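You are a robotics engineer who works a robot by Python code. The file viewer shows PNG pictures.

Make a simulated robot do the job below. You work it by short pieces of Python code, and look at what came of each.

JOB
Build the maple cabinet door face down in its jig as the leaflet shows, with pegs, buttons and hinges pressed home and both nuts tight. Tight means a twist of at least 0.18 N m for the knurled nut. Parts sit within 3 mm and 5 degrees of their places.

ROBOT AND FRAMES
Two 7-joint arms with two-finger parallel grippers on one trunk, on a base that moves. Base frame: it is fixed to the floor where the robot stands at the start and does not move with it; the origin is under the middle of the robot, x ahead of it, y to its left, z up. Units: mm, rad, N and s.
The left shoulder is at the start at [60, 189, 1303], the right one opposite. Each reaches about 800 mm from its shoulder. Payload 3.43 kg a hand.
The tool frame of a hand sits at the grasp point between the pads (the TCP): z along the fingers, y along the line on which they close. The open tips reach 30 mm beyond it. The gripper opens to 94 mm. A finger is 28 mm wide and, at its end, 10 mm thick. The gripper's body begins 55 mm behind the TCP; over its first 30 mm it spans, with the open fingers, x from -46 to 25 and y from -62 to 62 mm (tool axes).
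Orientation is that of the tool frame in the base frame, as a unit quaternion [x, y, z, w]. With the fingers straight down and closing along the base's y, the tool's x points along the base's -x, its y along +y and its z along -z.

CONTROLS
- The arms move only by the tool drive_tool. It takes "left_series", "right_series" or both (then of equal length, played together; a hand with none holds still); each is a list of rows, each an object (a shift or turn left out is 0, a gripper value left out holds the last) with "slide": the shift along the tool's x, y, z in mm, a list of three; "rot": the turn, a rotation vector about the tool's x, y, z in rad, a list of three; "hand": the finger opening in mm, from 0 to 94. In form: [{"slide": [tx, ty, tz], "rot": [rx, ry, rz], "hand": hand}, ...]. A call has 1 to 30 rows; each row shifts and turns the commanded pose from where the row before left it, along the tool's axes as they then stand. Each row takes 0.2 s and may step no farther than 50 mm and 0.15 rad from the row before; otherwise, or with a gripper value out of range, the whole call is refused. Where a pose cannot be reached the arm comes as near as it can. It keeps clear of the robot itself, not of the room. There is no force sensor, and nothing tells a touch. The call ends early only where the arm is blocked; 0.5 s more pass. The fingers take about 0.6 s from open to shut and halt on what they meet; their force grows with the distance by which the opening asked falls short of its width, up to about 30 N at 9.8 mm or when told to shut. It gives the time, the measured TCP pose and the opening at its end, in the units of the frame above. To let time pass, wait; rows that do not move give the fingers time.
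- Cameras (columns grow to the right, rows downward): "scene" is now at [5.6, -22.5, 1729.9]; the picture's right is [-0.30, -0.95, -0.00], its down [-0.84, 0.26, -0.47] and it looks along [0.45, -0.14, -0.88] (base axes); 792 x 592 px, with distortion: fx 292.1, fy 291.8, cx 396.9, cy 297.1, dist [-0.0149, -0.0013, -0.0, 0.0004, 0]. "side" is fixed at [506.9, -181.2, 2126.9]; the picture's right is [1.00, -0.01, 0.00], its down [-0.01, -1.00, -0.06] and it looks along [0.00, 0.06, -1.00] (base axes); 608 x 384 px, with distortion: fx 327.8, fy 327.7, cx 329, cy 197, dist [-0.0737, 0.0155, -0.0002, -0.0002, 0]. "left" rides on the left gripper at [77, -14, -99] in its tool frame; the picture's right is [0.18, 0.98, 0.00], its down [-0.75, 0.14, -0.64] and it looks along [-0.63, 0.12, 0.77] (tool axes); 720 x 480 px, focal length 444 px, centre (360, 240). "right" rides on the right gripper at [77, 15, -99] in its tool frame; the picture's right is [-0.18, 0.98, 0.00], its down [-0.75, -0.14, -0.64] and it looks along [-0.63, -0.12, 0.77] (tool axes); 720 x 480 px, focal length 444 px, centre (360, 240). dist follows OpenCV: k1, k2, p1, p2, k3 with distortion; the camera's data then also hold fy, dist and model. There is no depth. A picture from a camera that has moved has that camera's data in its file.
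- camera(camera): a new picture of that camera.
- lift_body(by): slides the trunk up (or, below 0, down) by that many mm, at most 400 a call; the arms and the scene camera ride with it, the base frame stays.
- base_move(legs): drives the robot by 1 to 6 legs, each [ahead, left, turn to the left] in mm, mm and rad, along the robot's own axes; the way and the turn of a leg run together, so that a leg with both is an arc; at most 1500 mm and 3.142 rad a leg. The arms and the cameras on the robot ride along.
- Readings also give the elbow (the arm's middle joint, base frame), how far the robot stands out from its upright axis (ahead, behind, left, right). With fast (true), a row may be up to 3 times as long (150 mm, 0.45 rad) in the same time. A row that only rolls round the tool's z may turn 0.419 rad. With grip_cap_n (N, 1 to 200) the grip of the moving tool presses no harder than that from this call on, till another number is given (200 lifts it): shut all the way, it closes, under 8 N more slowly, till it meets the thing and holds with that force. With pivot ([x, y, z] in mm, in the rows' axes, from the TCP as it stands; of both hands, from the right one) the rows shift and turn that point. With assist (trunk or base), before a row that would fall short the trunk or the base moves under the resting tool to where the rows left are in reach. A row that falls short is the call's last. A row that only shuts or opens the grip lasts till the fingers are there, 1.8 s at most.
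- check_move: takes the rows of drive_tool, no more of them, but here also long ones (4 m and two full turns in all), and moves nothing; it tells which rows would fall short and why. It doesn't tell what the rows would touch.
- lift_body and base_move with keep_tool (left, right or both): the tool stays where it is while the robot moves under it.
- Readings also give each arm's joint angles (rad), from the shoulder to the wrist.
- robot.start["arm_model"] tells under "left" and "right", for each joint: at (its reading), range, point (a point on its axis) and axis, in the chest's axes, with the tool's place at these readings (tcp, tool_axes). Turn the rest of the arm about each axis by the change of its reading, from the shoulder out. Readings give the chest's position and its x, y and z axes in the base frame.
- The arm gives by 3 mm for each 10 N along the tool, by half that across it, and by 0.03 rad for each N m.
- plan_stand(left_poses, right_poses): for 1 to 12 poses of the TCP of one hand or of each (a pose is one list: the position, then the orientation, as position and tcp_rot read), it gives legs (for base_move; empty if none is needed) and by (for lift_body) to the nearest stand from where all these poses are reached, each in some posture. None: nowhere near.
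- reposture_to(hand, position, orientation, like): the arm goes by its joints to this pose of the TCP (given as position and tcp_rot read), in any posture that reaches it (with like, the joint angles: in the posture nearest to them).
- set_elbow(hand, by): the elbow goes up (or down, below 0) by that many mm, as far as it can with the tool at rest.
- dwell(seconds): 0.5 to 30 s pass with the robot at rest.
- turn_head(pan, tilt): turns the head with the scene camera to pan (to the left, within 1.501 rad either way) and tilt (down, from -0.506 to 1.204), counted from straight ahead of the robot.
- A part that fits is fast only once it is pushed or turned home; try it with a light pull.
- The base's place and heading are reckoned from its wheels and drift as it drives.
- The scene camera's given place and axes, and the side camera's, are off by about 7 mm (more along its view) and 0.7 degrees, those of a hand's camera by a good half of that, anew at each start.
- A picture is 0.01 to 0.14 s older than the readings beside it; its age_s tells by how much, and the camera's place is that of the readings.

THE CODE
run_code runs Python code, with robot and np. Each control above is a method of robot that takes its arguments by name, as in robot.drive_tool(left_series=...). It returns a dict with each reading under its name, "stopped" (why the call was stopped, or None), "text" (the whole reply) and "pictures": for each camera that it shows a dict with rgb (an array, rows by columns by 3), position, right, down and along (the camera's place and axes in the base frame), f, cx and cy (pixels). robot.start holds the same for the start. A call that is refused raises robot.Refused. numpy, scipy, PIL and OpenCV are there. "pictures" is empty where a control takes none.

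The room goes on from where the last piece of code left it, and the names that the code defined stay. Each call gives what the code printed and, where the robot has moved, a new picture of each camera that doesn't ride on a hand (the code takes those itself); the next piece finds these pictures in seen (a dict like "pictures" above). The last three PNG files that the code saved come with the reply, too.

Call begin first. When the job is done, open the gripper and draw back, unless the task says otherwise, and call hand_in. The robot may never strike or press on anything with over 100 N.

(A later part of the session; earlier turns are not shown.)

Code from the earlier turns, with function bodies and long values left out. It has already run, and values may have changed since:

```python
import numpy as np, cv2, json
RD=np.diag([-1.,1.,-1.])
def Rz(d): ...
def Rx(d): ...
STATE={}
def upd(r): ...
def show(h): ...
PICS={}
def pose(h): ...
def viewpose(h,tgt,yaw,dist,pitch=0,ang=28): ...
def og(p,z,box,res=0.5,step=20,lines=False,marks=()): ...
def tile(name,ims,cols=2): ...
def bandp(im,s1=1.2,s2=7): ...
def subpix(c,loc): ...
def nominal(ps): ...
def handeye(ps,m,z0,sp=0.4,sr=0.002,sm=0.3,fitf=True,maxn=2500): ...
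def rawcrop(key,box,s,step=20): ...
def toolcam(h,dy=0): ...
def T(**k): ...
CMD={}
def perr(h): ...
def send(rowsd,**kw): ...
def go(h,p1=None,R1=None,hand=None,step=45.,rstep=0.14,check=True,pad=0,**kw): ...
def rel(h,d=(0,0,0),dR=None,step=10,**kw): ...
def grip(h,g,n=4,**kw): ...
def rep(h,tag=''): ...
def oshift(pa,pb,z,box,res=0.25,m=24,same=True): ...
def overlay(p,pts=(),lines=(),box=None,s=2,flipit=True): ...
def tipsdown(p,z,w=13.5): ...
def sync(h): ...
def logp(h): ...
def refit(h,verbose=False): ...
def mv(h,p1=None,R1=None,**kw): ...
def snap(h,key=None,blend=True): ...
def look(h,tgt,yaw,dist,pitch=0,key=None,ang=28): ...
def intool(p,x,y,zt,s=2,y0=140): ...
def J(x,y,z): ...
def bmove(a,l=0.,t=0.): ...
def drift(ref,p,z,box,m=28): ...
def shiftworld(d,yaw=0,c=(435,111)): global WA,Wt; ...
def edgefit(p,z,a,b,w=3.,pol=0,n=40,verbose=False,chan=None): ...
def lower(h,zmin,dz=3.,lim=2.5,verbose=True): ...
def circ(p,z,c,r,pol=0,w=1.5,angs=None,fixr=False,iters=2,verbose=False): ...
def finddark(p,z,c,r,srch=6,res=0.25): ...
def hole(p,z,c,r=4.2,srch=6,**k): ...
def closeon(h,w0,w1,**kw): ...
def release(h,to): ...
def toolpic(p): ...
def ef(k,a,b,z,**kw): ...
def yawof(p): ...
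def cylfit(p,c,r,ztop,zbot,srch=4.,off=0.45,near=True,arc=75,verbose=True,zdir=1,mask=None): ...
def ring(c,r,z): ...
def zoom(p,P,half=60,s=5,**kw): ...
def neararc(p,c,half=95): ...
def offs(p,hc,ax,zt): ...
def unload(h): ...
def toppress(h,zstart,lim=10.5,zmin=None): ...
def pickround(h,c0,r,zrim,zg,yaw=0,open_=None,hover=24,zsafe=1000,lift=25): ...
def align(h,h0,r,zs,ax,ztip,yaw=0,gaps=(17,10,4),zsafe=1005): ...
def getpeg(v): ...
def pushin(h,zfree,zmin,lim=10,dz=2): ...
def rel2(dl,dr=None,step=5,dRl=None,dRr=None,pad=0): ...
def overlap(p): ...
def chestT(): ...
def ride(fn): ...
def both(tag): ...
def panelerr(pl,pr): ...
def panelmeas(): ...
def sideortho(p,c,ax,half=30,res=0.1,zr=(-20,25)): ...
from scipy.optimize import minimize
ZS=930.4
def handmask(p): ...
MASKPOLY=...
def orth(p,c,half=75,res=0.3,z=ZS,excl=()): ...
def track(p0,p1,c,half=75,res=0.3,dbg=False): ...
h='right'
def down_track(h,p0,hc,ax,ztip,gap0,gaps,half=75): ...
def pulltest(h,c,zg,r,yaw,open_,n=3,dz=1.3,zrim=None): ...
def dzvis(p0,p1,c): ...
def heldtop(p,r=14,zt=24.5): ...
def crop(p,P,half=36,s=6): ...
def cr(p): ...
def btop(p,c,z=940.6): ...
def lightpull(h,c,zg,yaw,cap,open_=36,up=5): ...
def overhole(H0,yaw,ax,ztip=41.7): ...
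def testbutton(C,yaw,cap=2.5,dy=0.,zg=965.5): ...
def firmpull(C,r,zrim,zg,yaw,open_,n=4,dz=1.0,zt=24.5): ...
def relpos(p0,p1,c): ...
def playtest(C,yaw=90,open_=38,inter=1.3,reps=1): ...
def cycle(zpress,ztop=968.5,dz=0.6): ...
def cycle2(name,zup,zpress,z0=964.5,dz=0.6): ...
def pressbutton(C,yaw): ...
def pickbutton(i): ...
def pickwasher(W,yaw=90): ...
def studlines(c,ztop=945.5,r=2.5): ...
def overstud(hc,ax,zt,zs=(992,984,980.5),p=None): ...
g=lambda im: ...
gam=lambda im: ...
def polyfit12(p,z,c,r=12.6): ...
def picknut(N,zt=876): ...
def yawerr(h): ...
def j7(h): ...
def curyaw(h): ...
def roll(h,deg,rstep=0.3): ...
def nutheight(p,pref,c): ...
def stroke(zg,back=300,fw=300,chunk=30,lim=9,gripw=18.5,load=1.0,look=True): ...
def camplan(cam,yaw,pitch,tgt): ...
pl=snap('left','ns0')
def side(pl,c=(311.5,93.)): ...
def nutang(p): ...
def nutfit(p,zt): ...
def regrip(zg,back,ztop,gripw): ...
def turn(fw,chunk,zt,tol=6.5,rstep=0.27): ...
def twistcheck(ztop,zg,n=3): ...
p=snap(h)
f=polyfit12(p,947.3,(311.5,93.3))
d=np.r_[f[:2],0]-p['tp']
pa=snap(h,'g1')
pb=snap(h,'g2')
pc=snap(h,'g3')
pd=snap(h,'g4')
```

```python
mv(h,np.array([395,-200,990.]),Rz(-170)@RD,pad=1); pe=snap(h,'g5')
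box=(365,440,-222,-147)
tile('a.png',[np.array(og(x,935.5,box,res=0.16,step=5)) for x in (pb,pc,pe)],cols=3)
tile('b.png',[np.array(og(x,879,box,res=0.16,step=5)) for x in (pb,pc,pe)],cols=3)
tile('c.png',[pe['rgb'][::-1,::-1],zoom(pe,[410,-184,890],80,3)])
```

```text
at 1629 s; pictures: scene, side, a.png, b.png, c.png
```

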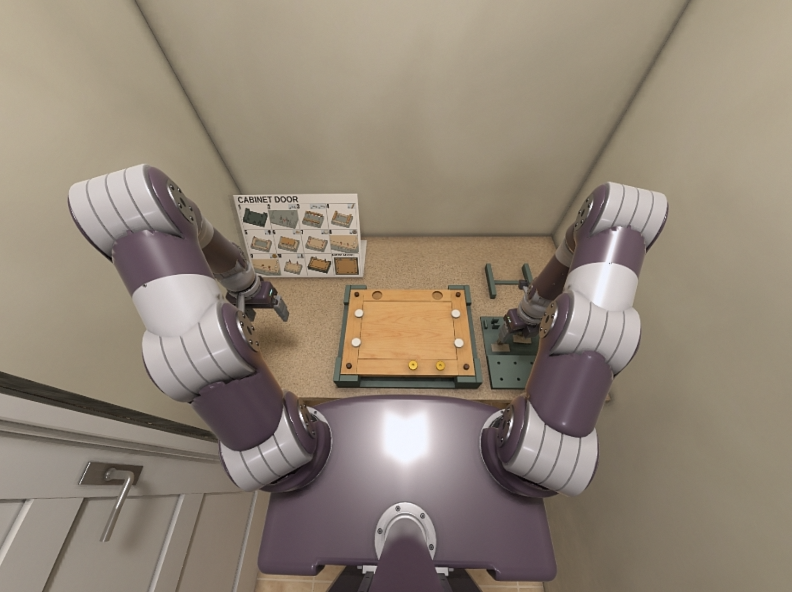

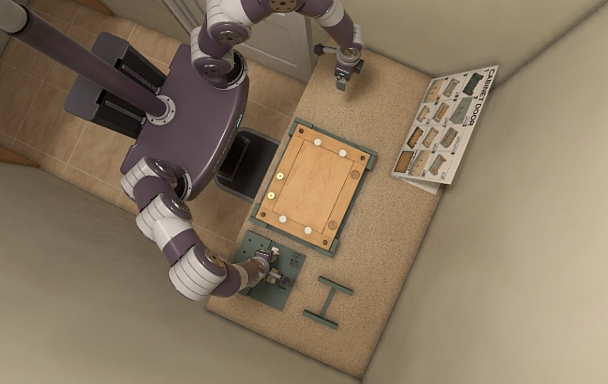

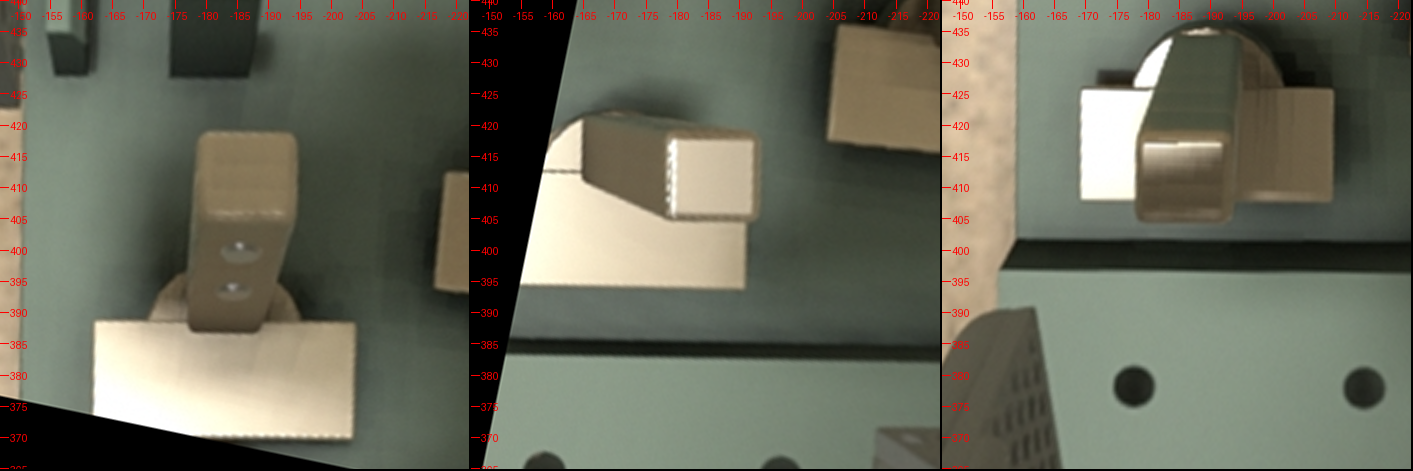

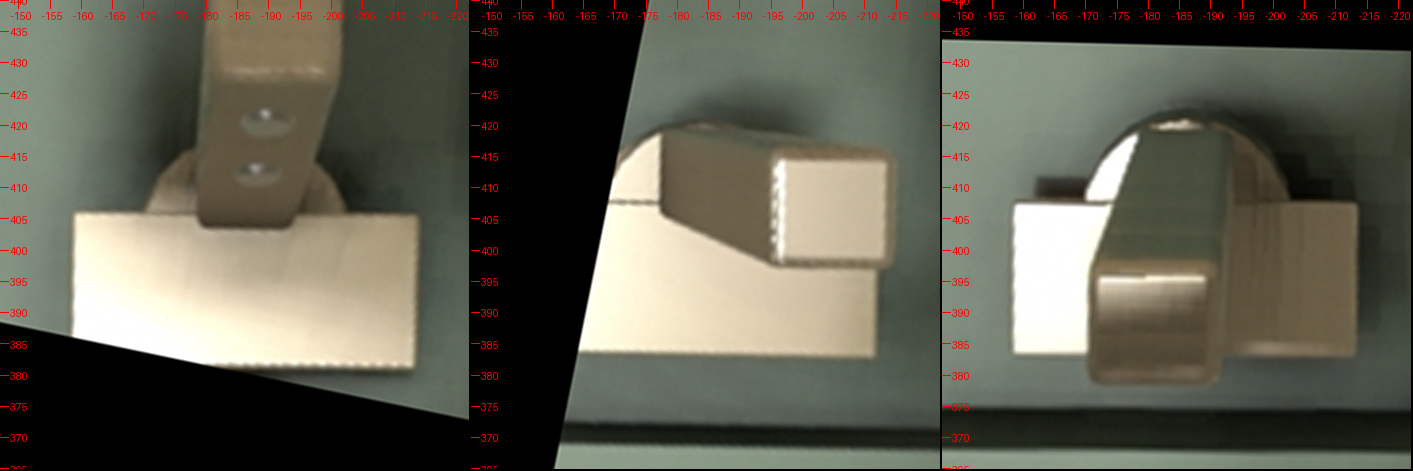

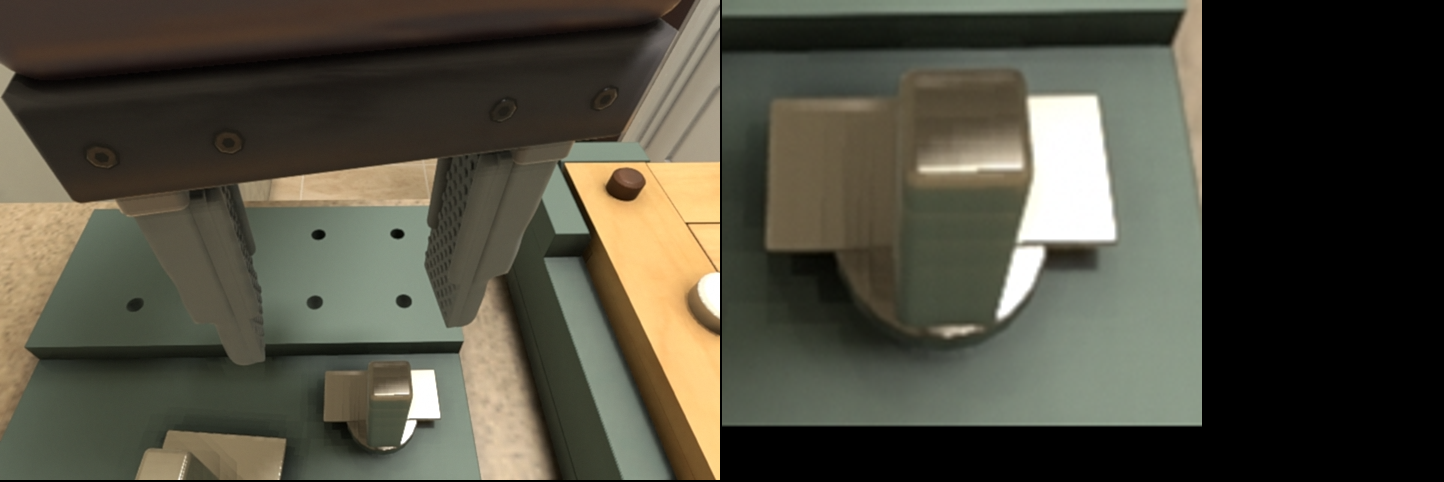

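```python
mv(h,np.array([400,-200,1060.]),Rz(-80)@RD); mv(h,np.array([400,-200,1060.]),Rz(0)@RD)
mv('left',np.array([400,380,1100.]),Rz(0)@RD)
bmove(0,80,0)
mv(h,np.array([540,10,1030.]),Rz(0)@RD,pad=1); pa=snap(h,'cup1')
for c0 in ((557,9),):
    print(circ(pa,ZS,c0,17.5,pol=0,w=4))
mv(h,np.array([540,205,1030.]),Rz(0)@RD,pad=1); pb=snap(h,'cup2'); show(h)
print(circ(pb,ZS,(557,209),17.5,pol=0,w=4))
tile('a.png',[pa['rgb'][::-1,::-1],pb['rgb'][::-1,::-1]])
tile('b.png',[np.array(og(pa,ZS,(525,590,-23,42),res=0.12,step=5)),np.array(og(pb,ZS,(525,590,177,242),res=0.12,step=5))])
```

```text
base None (array([ 16.72, 198.85]), np.float64(-0.2236640881908123))
(array([557.56,   8.89]), np.float64(17.514808011979465), np.float64(0.048235507499448715))
right p [ 539.91  202.62 1030.7 ] z [-0.002, 0.002, -1.0] y [0.002, 1.0, 0.002] gap 59.8 q [-0.401, 1.141, -0.091, 1.395, 0.002, 0.696, 0.398] elb [373.7, -35.2, 1420.9] chest z 1306.5
(array([557.48, 208.78]), np.float64(17.46177351941699), np.float64(0.05404608050436366))
at 1641 s; pictures: scene, side, a.png, b.png
```

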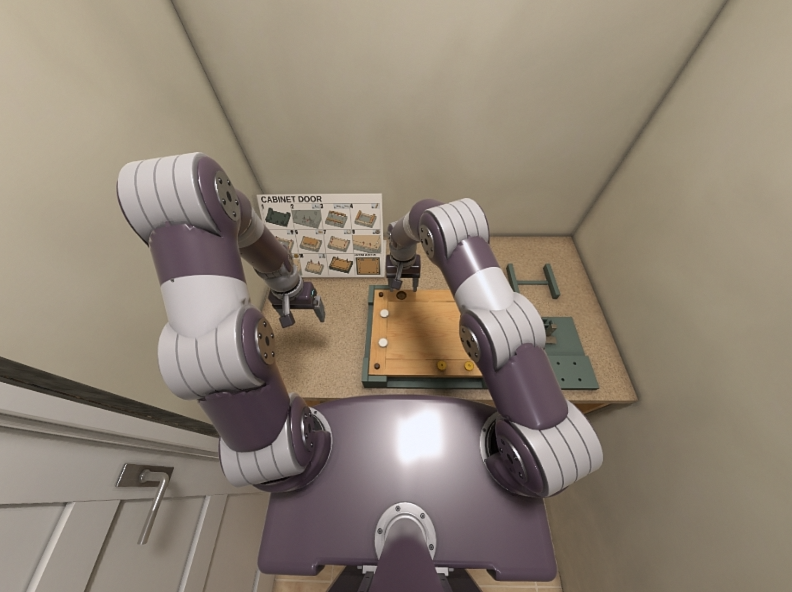

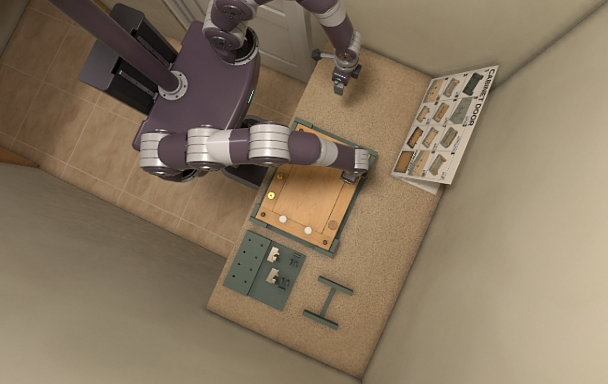

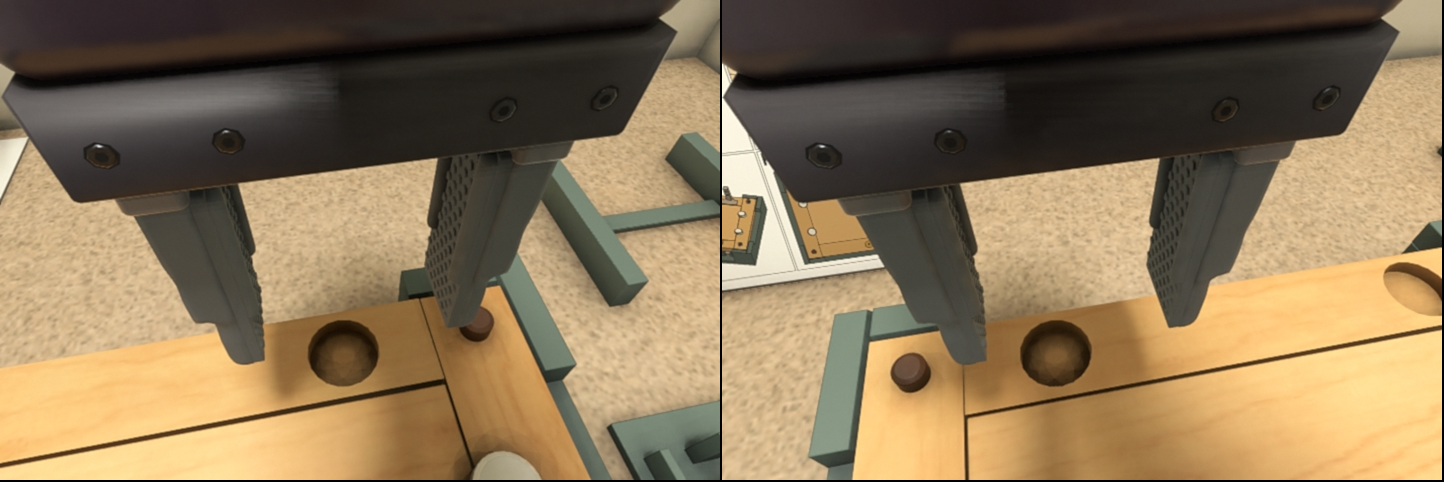

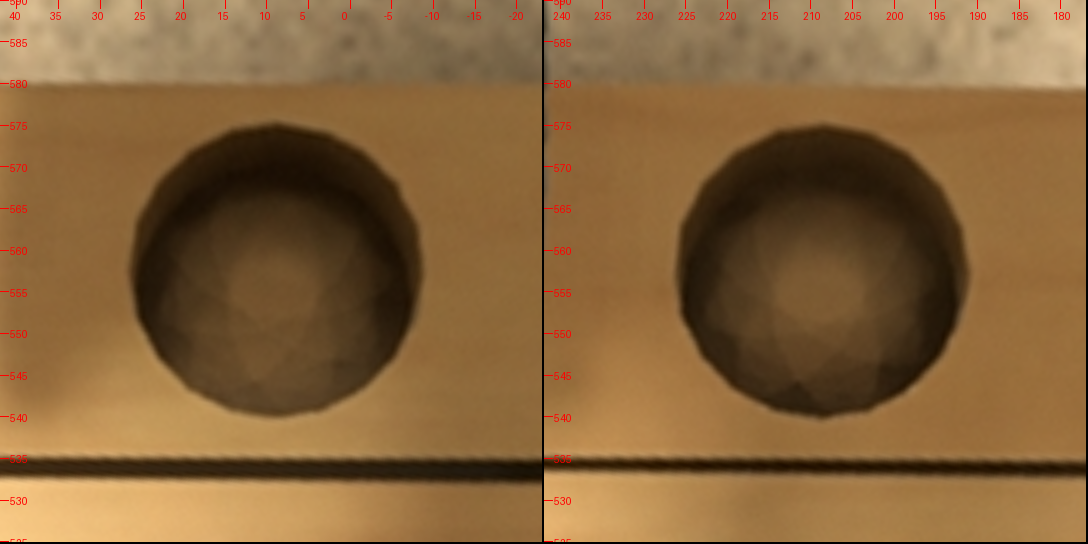

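```python
mv(h,np.array([440,-50,1050.]),Rz(0)@RD,hand=36); mv(h,np.array([412,-186,1030.]),Rz(0)@RD); mv(h,np.array([412,-186,985.]),Rz(0)@RD,step=15,pad=1)
pg=snap(h,'g6')
tile('a.png',[np.array(og(pg,935.5,(395,430,-205,-168),res=0.08,step=5)),np.array(og(pg,876.5,(372,425,-220,-152),res=0.11,step=5))]); print(pg['tp'])
```

```text
[ 411.34 -186.12  985.1 ]
at 1645 s; pictures: scene, side, a.png
```

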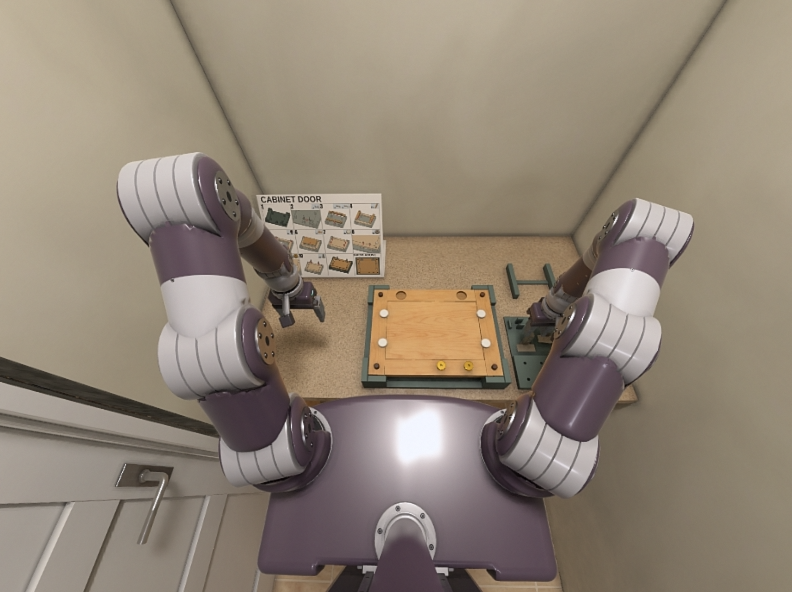

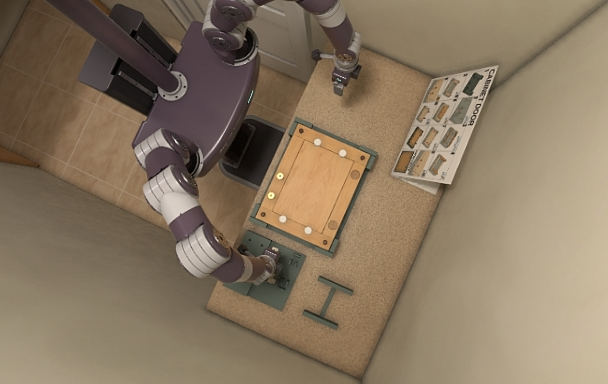

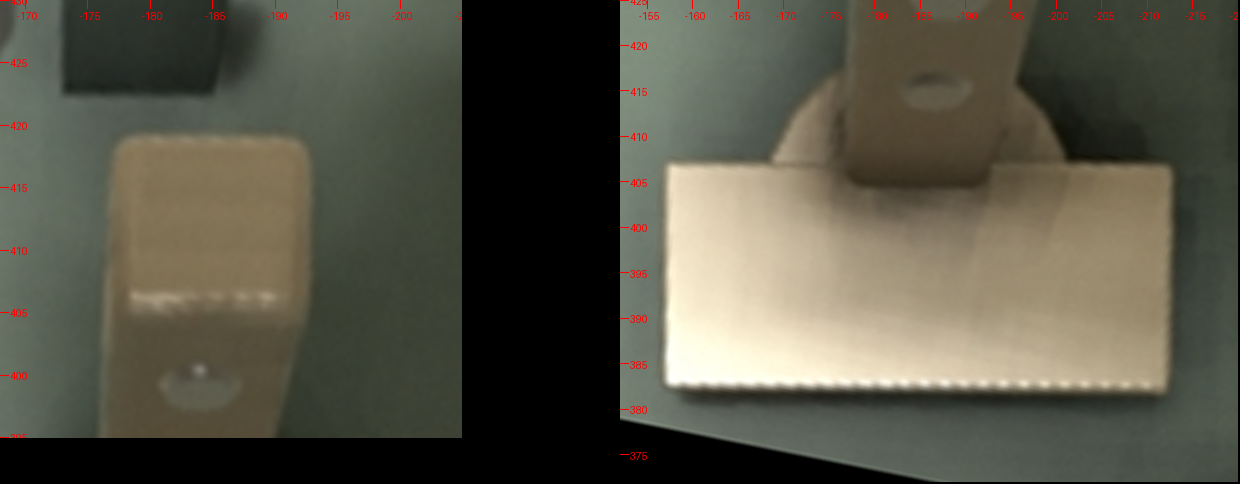

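```python
d=np.array([412,-184.85,0])-pg['tp']; d[2]=0
rel(h,d+[0,0,-10],step=8); rel(h,(0,0,921-CMD[h][0][2]),step=12); rep(h)
p0=snap(h,'g7')
g_=closeon(h,26,16); p1=snap(h,'g8'); rep(h,'grasp')
rel(h,(0,0,15),step=4); rel(h,(0,0,1040-CMD[h][0][2]),step=20); p2=snap(h,'g9'); rep(h)
tile('a.png',[p0['rgb'][::-1,::-1],p1['rgb'][::-1,::-1],p2['rgb'][::-1,::-1],np.array(og(toolpic(p2),44.5,(-5,45,-35,35),res=0.11,step=5))])
```

```text
right cmd [ 412.34 -184.74  921.  ] err [ 0.27 -1.63 -0.8 ] mrad [ 1.7  0.6 -1.4] gap 36.0 chest 1304.5
grasp right cmd [ 412.34 -184.74  921.  ] err [ 0.09 -1.49 -0.7 ] mrad [-5.5  5.2 -1.4] gap 15.7 chest 1304.5
 right cmd [ 412.34 -184.74 1040.  ] err [-0.03 -1.22 -0.6 ] mrad [-5.5  5.2 -1.4] gap 15.7 chest 1304.5
at 1652 s; pictures: scene, side, a.png
```

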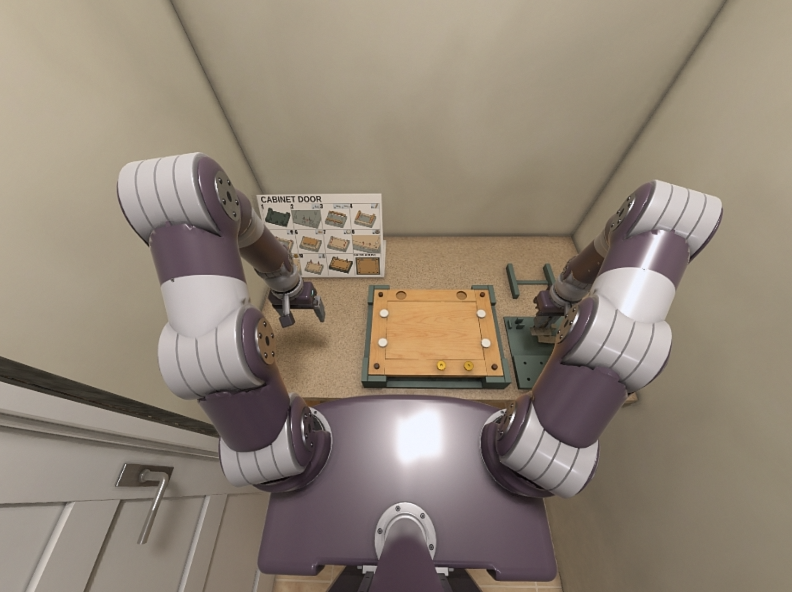

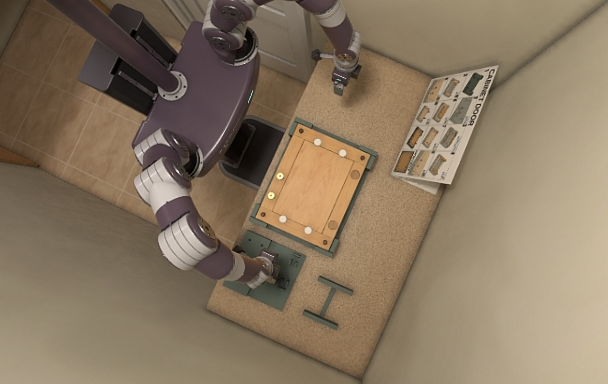

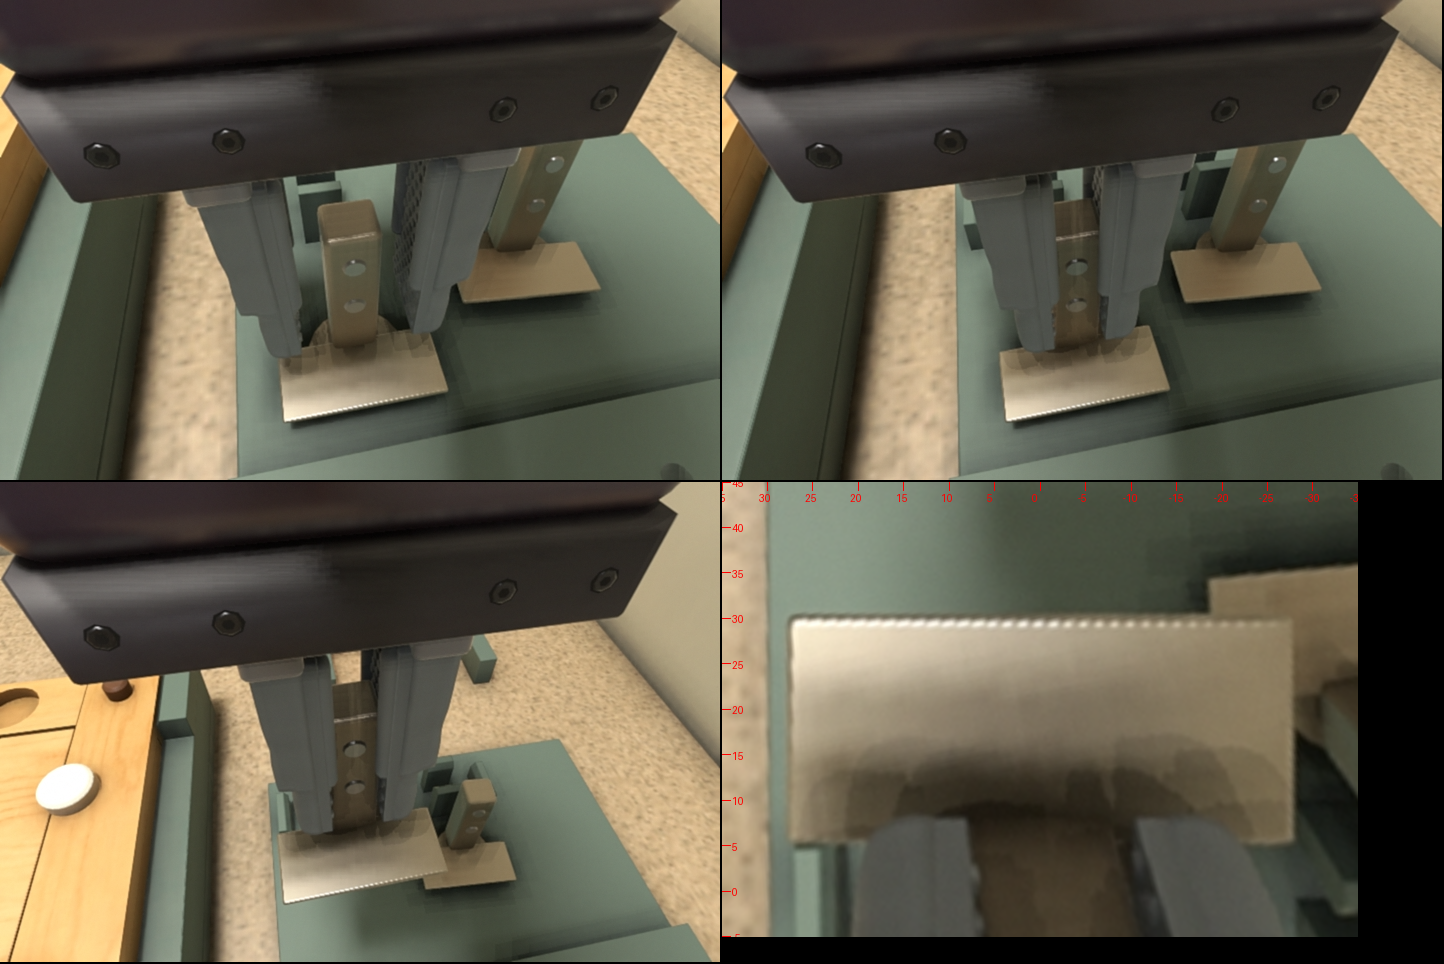

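```python
mv(h,np.array([450,90,1085.]),Rz(0)@RD,pad=1); pr=snap(h,'g10')
tg=np.array([442,90,1035.])
pp,RR=viewpose('left',tg,-85,215,pitch=58); print(pp, pp+RR@np.array([77,-14,-99]))
mv('left',np.array([420,330,1100.]),RR,hand=88); mv('left',pp+[0,50,0],RR); mv('left',pp,RR,step=12,pad=1)
pl=snap('left','g11'); pr=snap(h,'g10'); print(pl['position'],pr['tp'])
tile('a.png',[pl['rgb'],sideortho(pl,pr['tp']+[-8,0,0],(1,0,0),half=28,res=0.08,zr=(-65,-28))])
```

```text
[ 411.31  174.1  1062.84] [ 386.49  297.17 1050.  ]
CHECK left hand would fall short: row 12, 13 (row 12: joint 6 at its end (1 is at the shoulder); short by 3.0 mm and 0.035 rad; another posture of the arm reaches the last pose; with assist the robot looks for a place from which the rows are in reach)
Traceback (most recent call last):
  File "code186", line 4, in <module>
    mv('left',np.array([420,330,1100.]),RR,hand=88); mv('left',pp+[0,50,0],RR); mv('left',pp,RR,step=12,pad=1)
    ~~^^^^^^^^^^^^^^^^^^^^^^^^^^^^^^^^^^^^^^^^^^^^^
RuntimeError: unreachable
at 1655 s; pictures: scene, side
```

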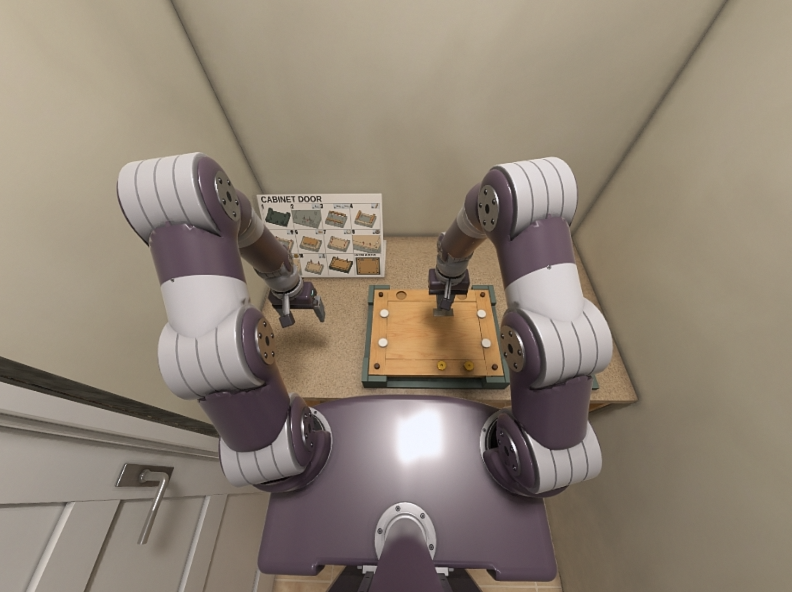

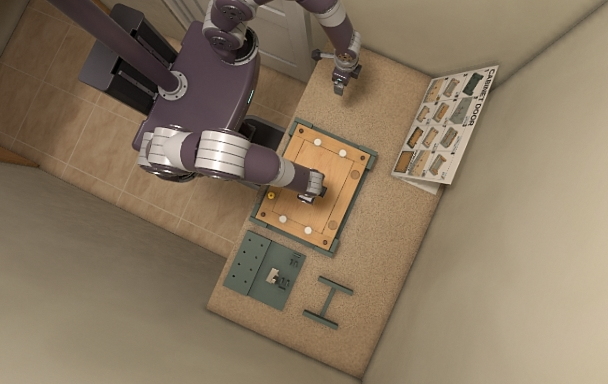

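```python
pp,RR=camplan(np.array([400,320,1042.]),-85,48,tg)
mv('left',np.array([420,330,1100.]),RR,hand=88); mv('left',pp+[0,50,0],RR); mv('left',pp,RR,step=12,pad=1)
pl=snap('left','g11'); pr=snap(h,'g10'); print(pl['position'],pr['tp'])
tile('a.png',[pl['rgb'],sideortho(pl,pr['tp']+[-8,0,0],(1,0,0),half=28,res=0.08,zr=(-65,-28))])
```

```text
tcp [ 425.  197. 1033.] pixel 349 244 tips z 1000
[ 399.04  310.03 1040.05] [ 449.92   90.76 1083.74]
at 1660 s; pictures: scene, side, a.png
```

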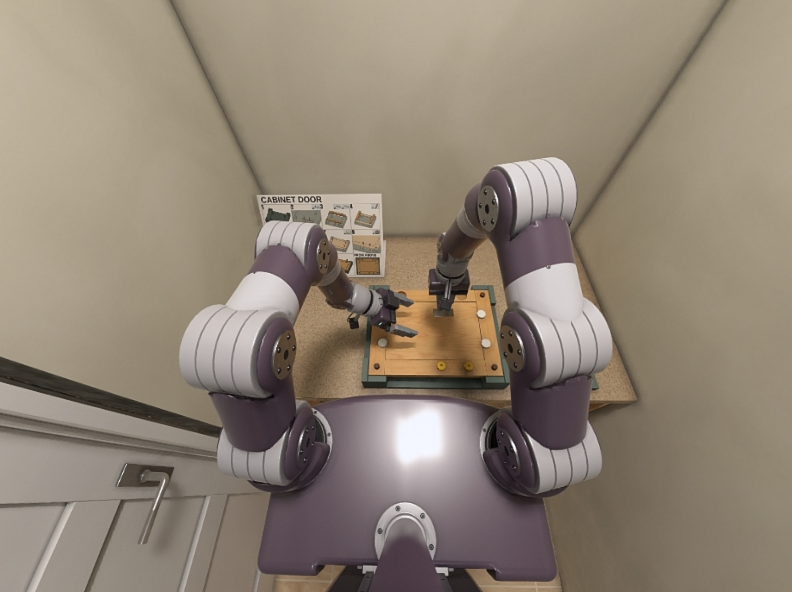

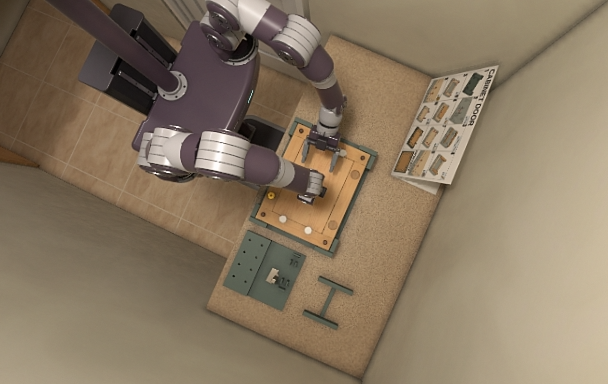

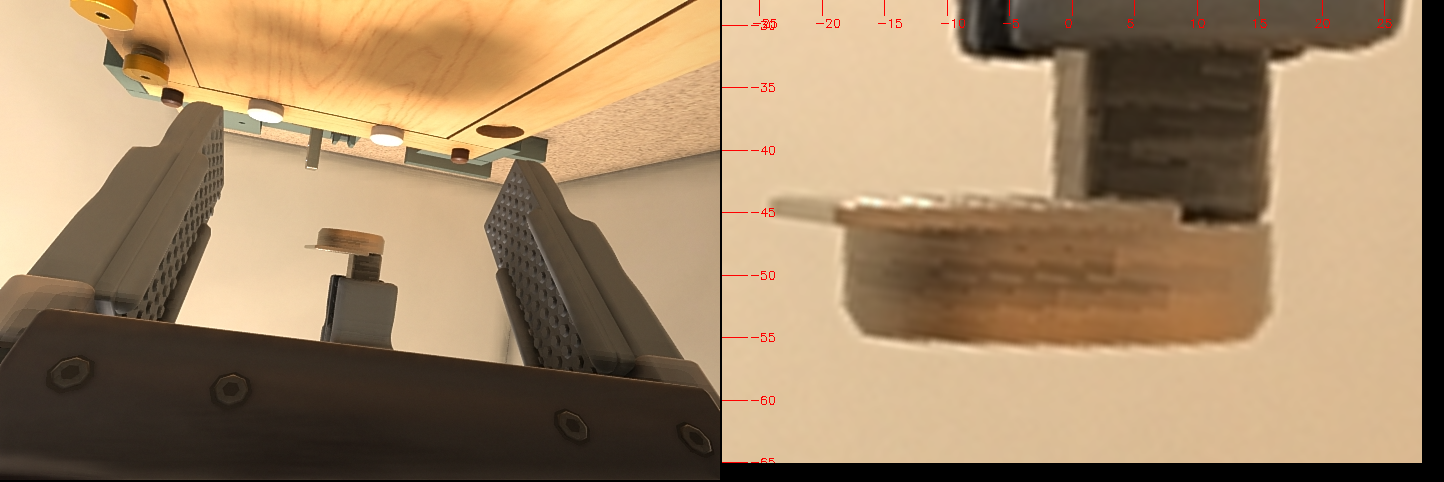

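```python
mv('left',CMD['left'][0]+[0,70,50],CMD['left'][1]); mv('left',np.array([400,480,1100.]),Rz(0)@RD)
EXCL=[(311,279,22),(556,280,22),(311,-58,22),(556,-58,22),(312,93,26),(312,16,26),(557.5,209,21),(557.5,9,21),(384,262,25),(484,262,25),(383,-44,25),(484,-44,25)]
MASK0=list(MASKPOLY)
MASKPOLY=[(0,480),(0,400),(90,335),(225,310),(262,190),(268,105),(286,92),(440,54),(450,128),(470,160),(500,272),(665,270),(720,350),(720,480)]
AXH=(8.9,-0.15)
mv(h,np.array([556,145,1022.]),Rz(0)@RD,pad=1); p0=snap(h,'hr1')
hc,rr,e=circ(p0,ZS,(557.5,208.8),17.5,pol=0,w=3); print(hc,rr,e)
tile('a.png',[p0['rgb']*handmask(p0)[...,None]//2+p0['rgb']//2,zoom(p0,[*hc,ZS],60,4,lines=[ring(hc,17.5,ZS)])])
```

```text
[558.88 209.09] 17.595128134744964 0.0538800244894464
at 1665 s; pictures: scene, side, a.png
```

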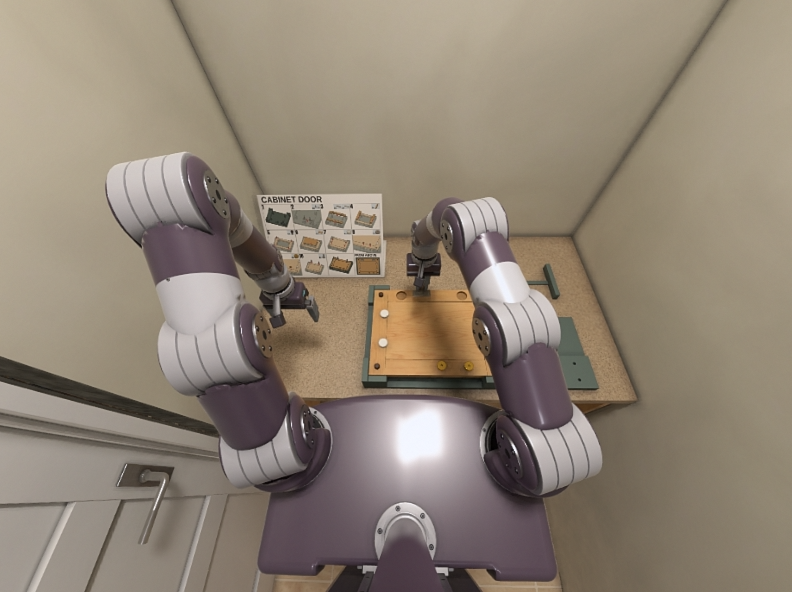

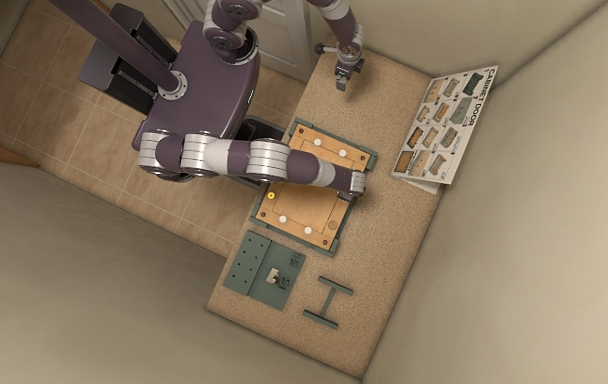

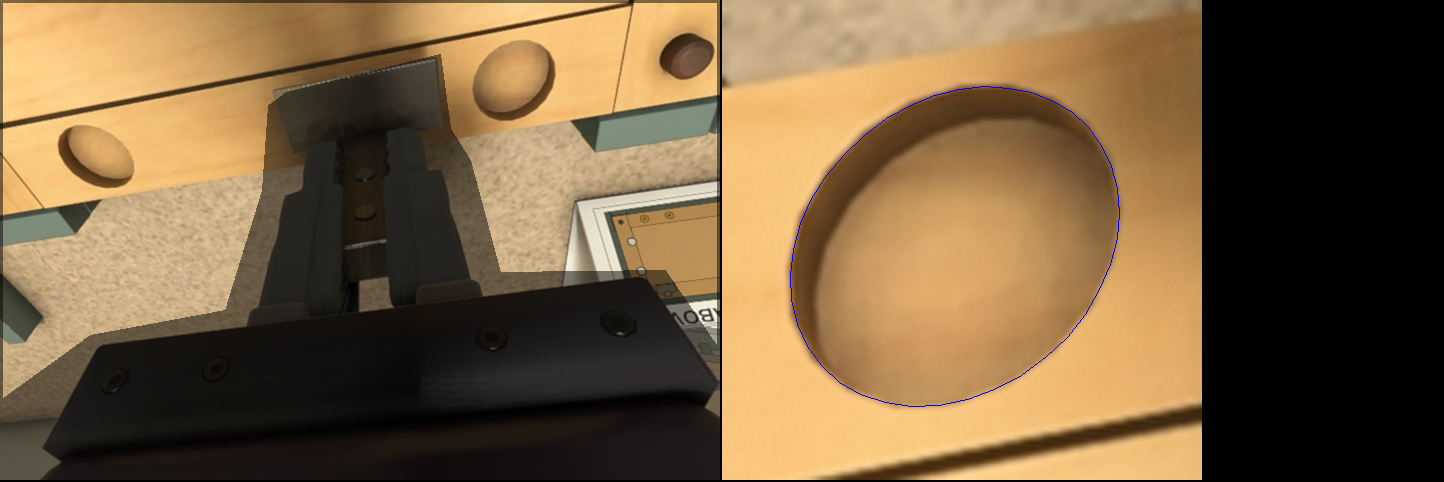

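```python
MASKPOLY=[(0,480),(0,400),(90,335),(225,310),(262,190),(266,105),(268,85),(446,47),(453,128),(470,160),(500,272),(665,270),(720,350),(720,480)]
R=Rz(-0.3)@RD
mv(h,np.array([hc[0]+8.9,hc[1]+0.15,1010.]),R,step=20,pad=1); p1=snap(h,'hr2')
c1,q=track(p0,p1,hc,half=90); print(c1)
d,p,c=down_track(h,p1,c1,AXH,55.5,1010,(999,993,989.5),half=90)
c2,q=track(p0,p,hc,half=90); print('direct',offs(p,c2,AXH,55.5))
tile('a.png',[p1['rgb'][::-1,::-1],p['rgb'][::-1,::-1]]); show(h)
```

```text
track shift [-0.65 -2.26] scale%% 0.04 ncc 0.98
[558.22 206.83]
 off [-0.98 -1.6 ]
  track shift [-0.53  0.7 ] scale%% -0.08 ncc 0.99
 off [-0.53  0.06]
  track shift [-0.62  0.27] scale%% 0.3 ncc 0.99
 off [-0.05 -0.02]
  track shift [0.22 1.42] scale%% -0.17 ncc 0.99
 final off [0.   0.19] z 989.5
  track shift [-0.31 -1.07] scale%% 0.4 ncc 0.97
direct [-0.11  0.    0.  ]
right p [568.14 209.21 989.5 ] z [0.003, -0.003, -1.0] y [0.002, 1.0, -0.003] gap 15.7 q [-0.393, 1.272, 0.005, 1.1, -0.003, 0.763, 0.393] elb [386.1, -38.9, 1367.8] chest z 1306.7
at 1669 s; pictures: scene, side, a.png
```

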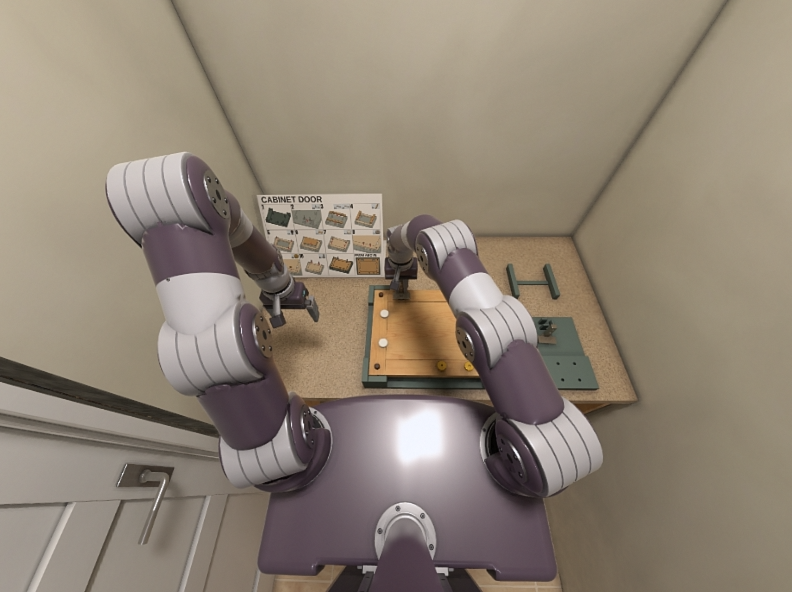

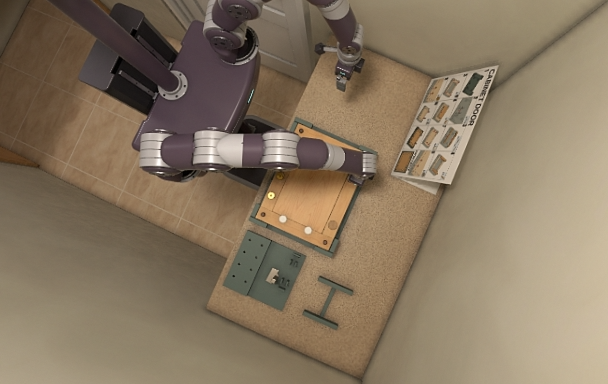

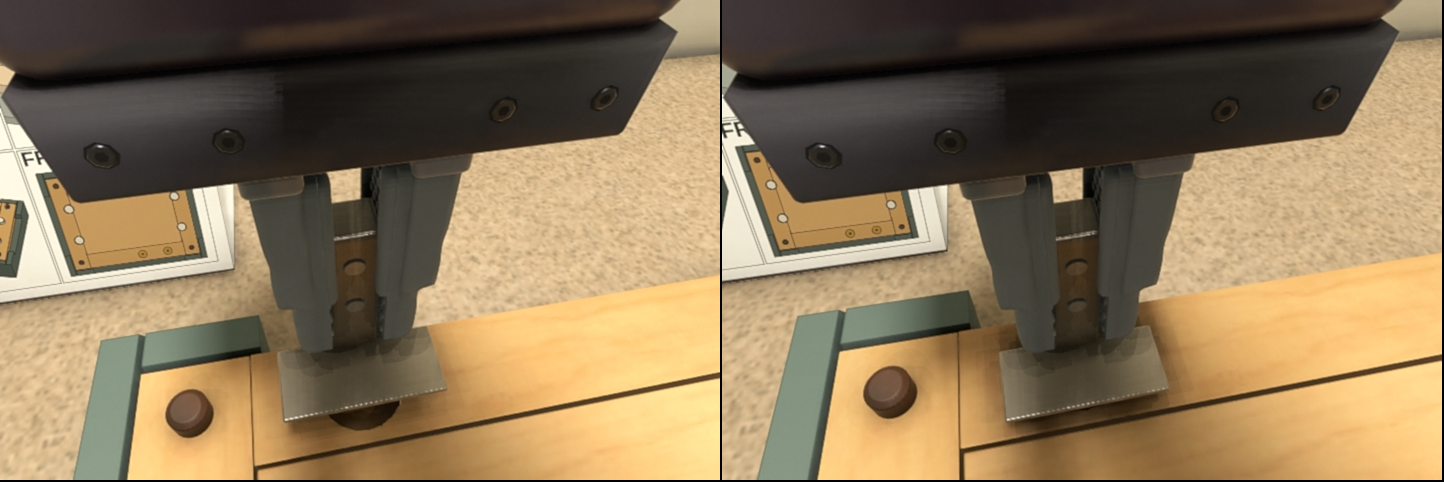

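```python
def pushvis(c,n=16,dz=1.5,lim=7.5,zfree=981):
    pref=snap(h,'href'); z0=CMD[h][0][2]
    for i in range(n):
        rel(h,(0,0,-dz),step=2); p=snap(h,'hp'); e,r=perr(h); x,q=dzvis2(pref,p,c,e[2]+CMD[h][0][2]-z0); lag=x[2]-(CMD[h][0][2]-z0)
        print('cmd %.1f read %.1f vis %.1f lag %.1f'%(CMD[h][0][2],pose(h)[0][2],z0+x[2],lag),x[:2],q,r.round(0))
        if lag>lim or (z0+x[2]>zfree and lag>3.5): break
    return z0+x[2]
def dzvis2(p0,p1,c,zg):
    q=dict(p1)
    for k in ('position','right','down','along','tp','tR'): q[k]=p0[k]
    a,ma=orth(p0,c,90,0.35,excl=EXCL)
    def f(x):
        q['position']=np.array(p0['position'])+x
        b,mb=orth(q,c,90,0.35,excl=EXCL); m=ma*mb
        return -(a*b*m).sum()/np.sqrt((a*a*m).sum()*(b*b*m).sum()+1e-9)
    best=min((f(np.array([0,0,z])),z) for z in zg+np.arange(-4,4.1,1)); x0=np.array([0,0,best[1]])
    r=minimize(f,x0,method='Nelder-Mead',options=dict(xatol=0.03,fatol=1e-4,initial_simplex=np.vstack([x0,x0+0.4*np.eye(3)]),maxfev=80))
    return r.x.round(2),round(-r.fun,2)
z=pushvis(c)
tile('a.png',[PICS['href']['rgb'][::-1,::-1],PICS['hp']['rgb'][::-1,::-1]])
```

```text
cmd 988.0 read 987.8 vis 989.0 lag 0.9 [-0.16  0.05] 1.0 [-3. -2.  3.]
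cmd 986.5 read 986.1 vis 986.3 lag -0.2 [-0.18  0.16] 0.99 [-3. -2.  3.]
cmd 985.0 read 984.9 vis 984.2 lag -0.9 [0.06 0.19] 0.99 [-2.  0.  3.]
cmd 983.5 read 984.5 vis 983.7 lag 0.1 [-0.08 -0.05] 0.99 [-2.  0.  3.]
cmd 982.0 read 981.5 vis 982.4 lag 0.3 [-0.02 -0.1 ] 0.99 [-3. -2.  3.]
cmd 980.5 read 980.8 vis 980.0 lag -0.6 [0.01 0.07] 0.99 [-3. -2.  3.]
cmd 979.0 read 978.8 vis 977.9 lag -1.2 [-0.05  0.15] 0.99 [-3. -2.  3.]
cmd 977.5 read 977.7 vis 977.8 lag 0.3 [-0.08 -0.03] 0.99 [-2.  0.  3.]
cmd 976.0 read 977.7 vis 976.8 lag 0.8 [0.02 0.21] 0.99 [0. 1. 3.]
cmd 974.5 read 977.7 vis 977.8 lag 3.3 [-0.06  0.22] 0.99 [ 1. -1.  3.]
cmd 973.0 read 977.7 vis 977.8 lag 4.7 [-0.05  0.22] 0.99 [ 1. -1.  3.]
cmd 971.5 read 977.6 vis 977.8 lag 6.2 [-0.05  0.22] 0.99 [0. 1. 3.]
cmd 970.0 read 977.6 vis 977.7 lag 7.7 [-0.03  0.25] 0.99 [-2.  0.  3.]
at 1675 s; pictures: scene, side, a.png
```

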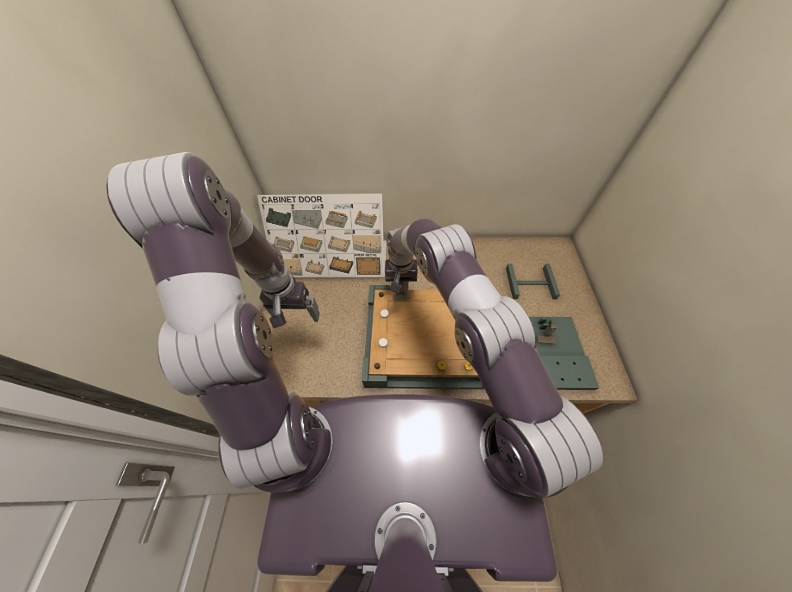

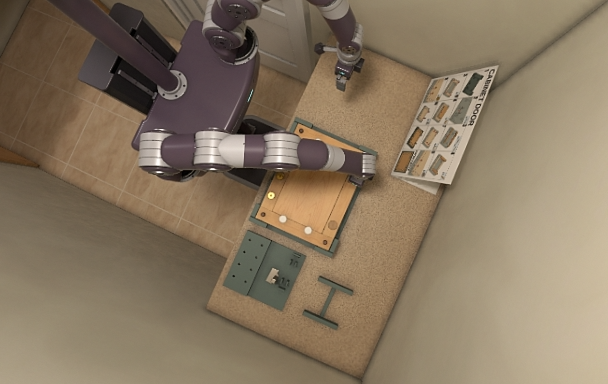

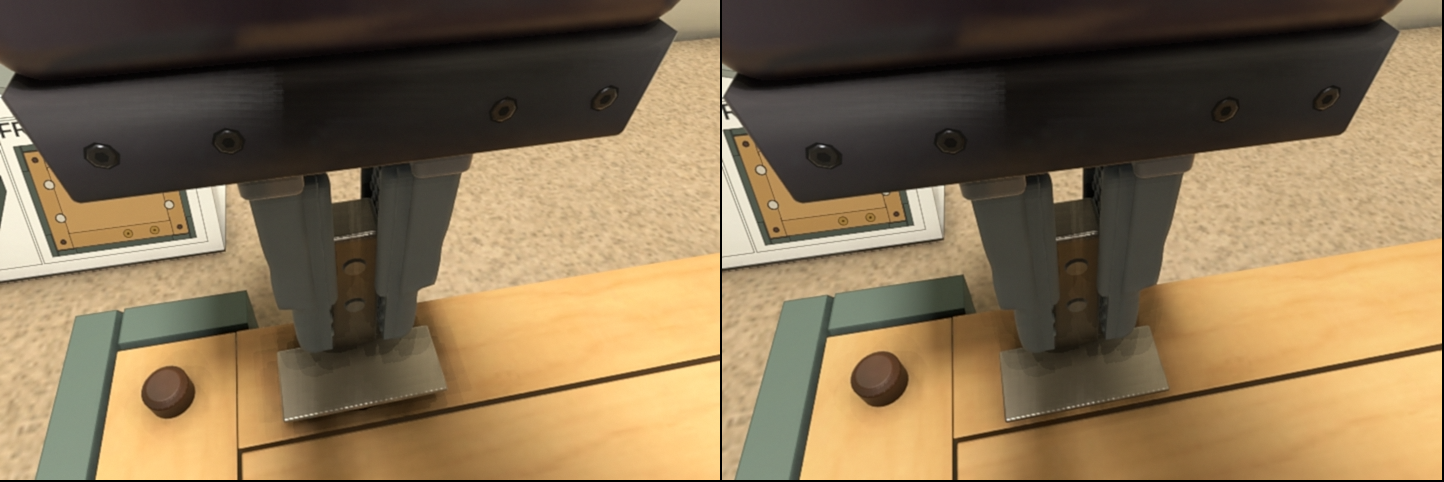

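```python
def pullin(c,zseat,n=7,dz=0.7):
    rel(h,(0,0,zseat-0.5-CMD[h][0][2]),step=1.5); pref=snap(h); out=[]
    for i in range(n):
        rel(h,(0,0,dz),step=1); p=snap(h); x,q=dzvis2(pref,p,c,1.0); out.append((float(round(CMD[h][0][2]-zseat,1)),float(round(pose(h)[0][2]-zseat,1)),float(round(x[2],1))))
        if x[2]>2: break
    print('(cmd, read, over wood)',out); return x[2]
x=pullin(c,977.7)
rel(h,(0,0,977.2-CMD[h][0][2]),step=1.2)
```

```text
(cmd, read, over wood) [(0.2, 0.0, 0.0), (0.9, 0.0, 0.0), (1.6, 0.0, -0.0), (2.3, 0.0, -0.0), (3.0, -0.8, 0.0), (3.7, -0.8, 0.1), (4.4, 1.1, 0.1)]
at 1680 s; pictures: scene, side
```

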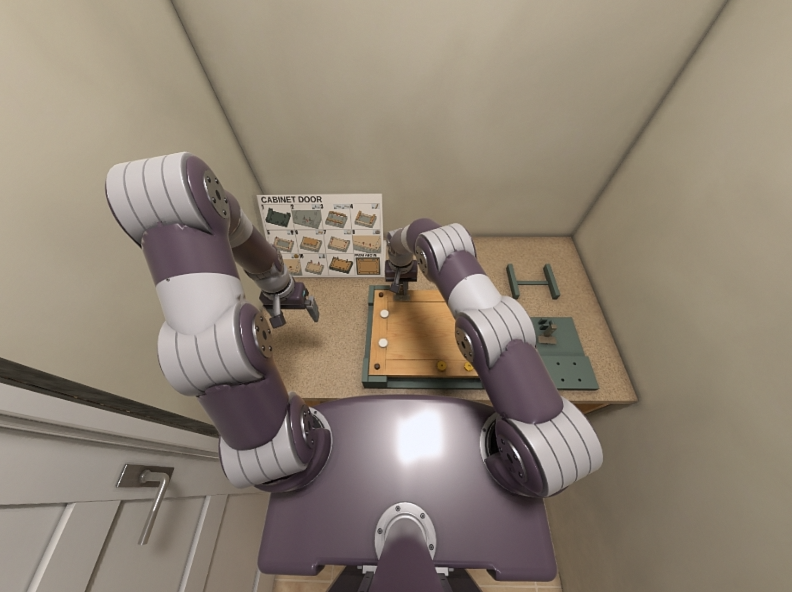

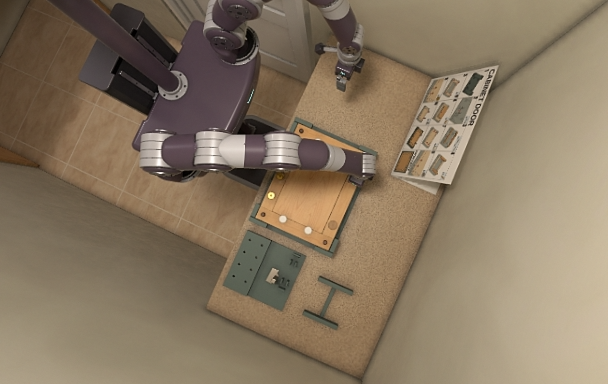

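```python
rel(h,(0,0,970.5-CMD[h][0][2]),step=1.5,pad=2); rep(h); rel(h,(0,0,977.3-CMD[h][0][2]),step=1.5)
release(h,36); rel(h,(0,0,85),step=12); pa=snap(h,'hd1')
mv(h,np.array([480,-50,1070.]),Rz(0)@RD); mv(h,np.array([443.5,-258.5,1030.]),Rz(-3)@RD); mv(h,np.array([443.5,-258.5,985.]),Rz(-3)@RD,step=15,pad=1)
pg=snap(h,'g12')
tile('a.png',[np.array(og(pg,935.5,(426,461,-277,-240),res=0.08,step=5)),np.array(og(pg,876.5,(403,456,-292,-224),res=0.11,step=5))]); print(pg['tp'])
tile('b.png',[pa['rgb'][::-1,::-1]])
```

```text
right cmd [566.37 207.54 970.5 ] err [0.38 0.15 8.  ] mrad [-4.   1.7  4.9] gap 15.7 chest 1308.2
[ 444.4  -259.12  985.2 ]
at 1693 s; pictures: scene, side, a.png, b.png
```

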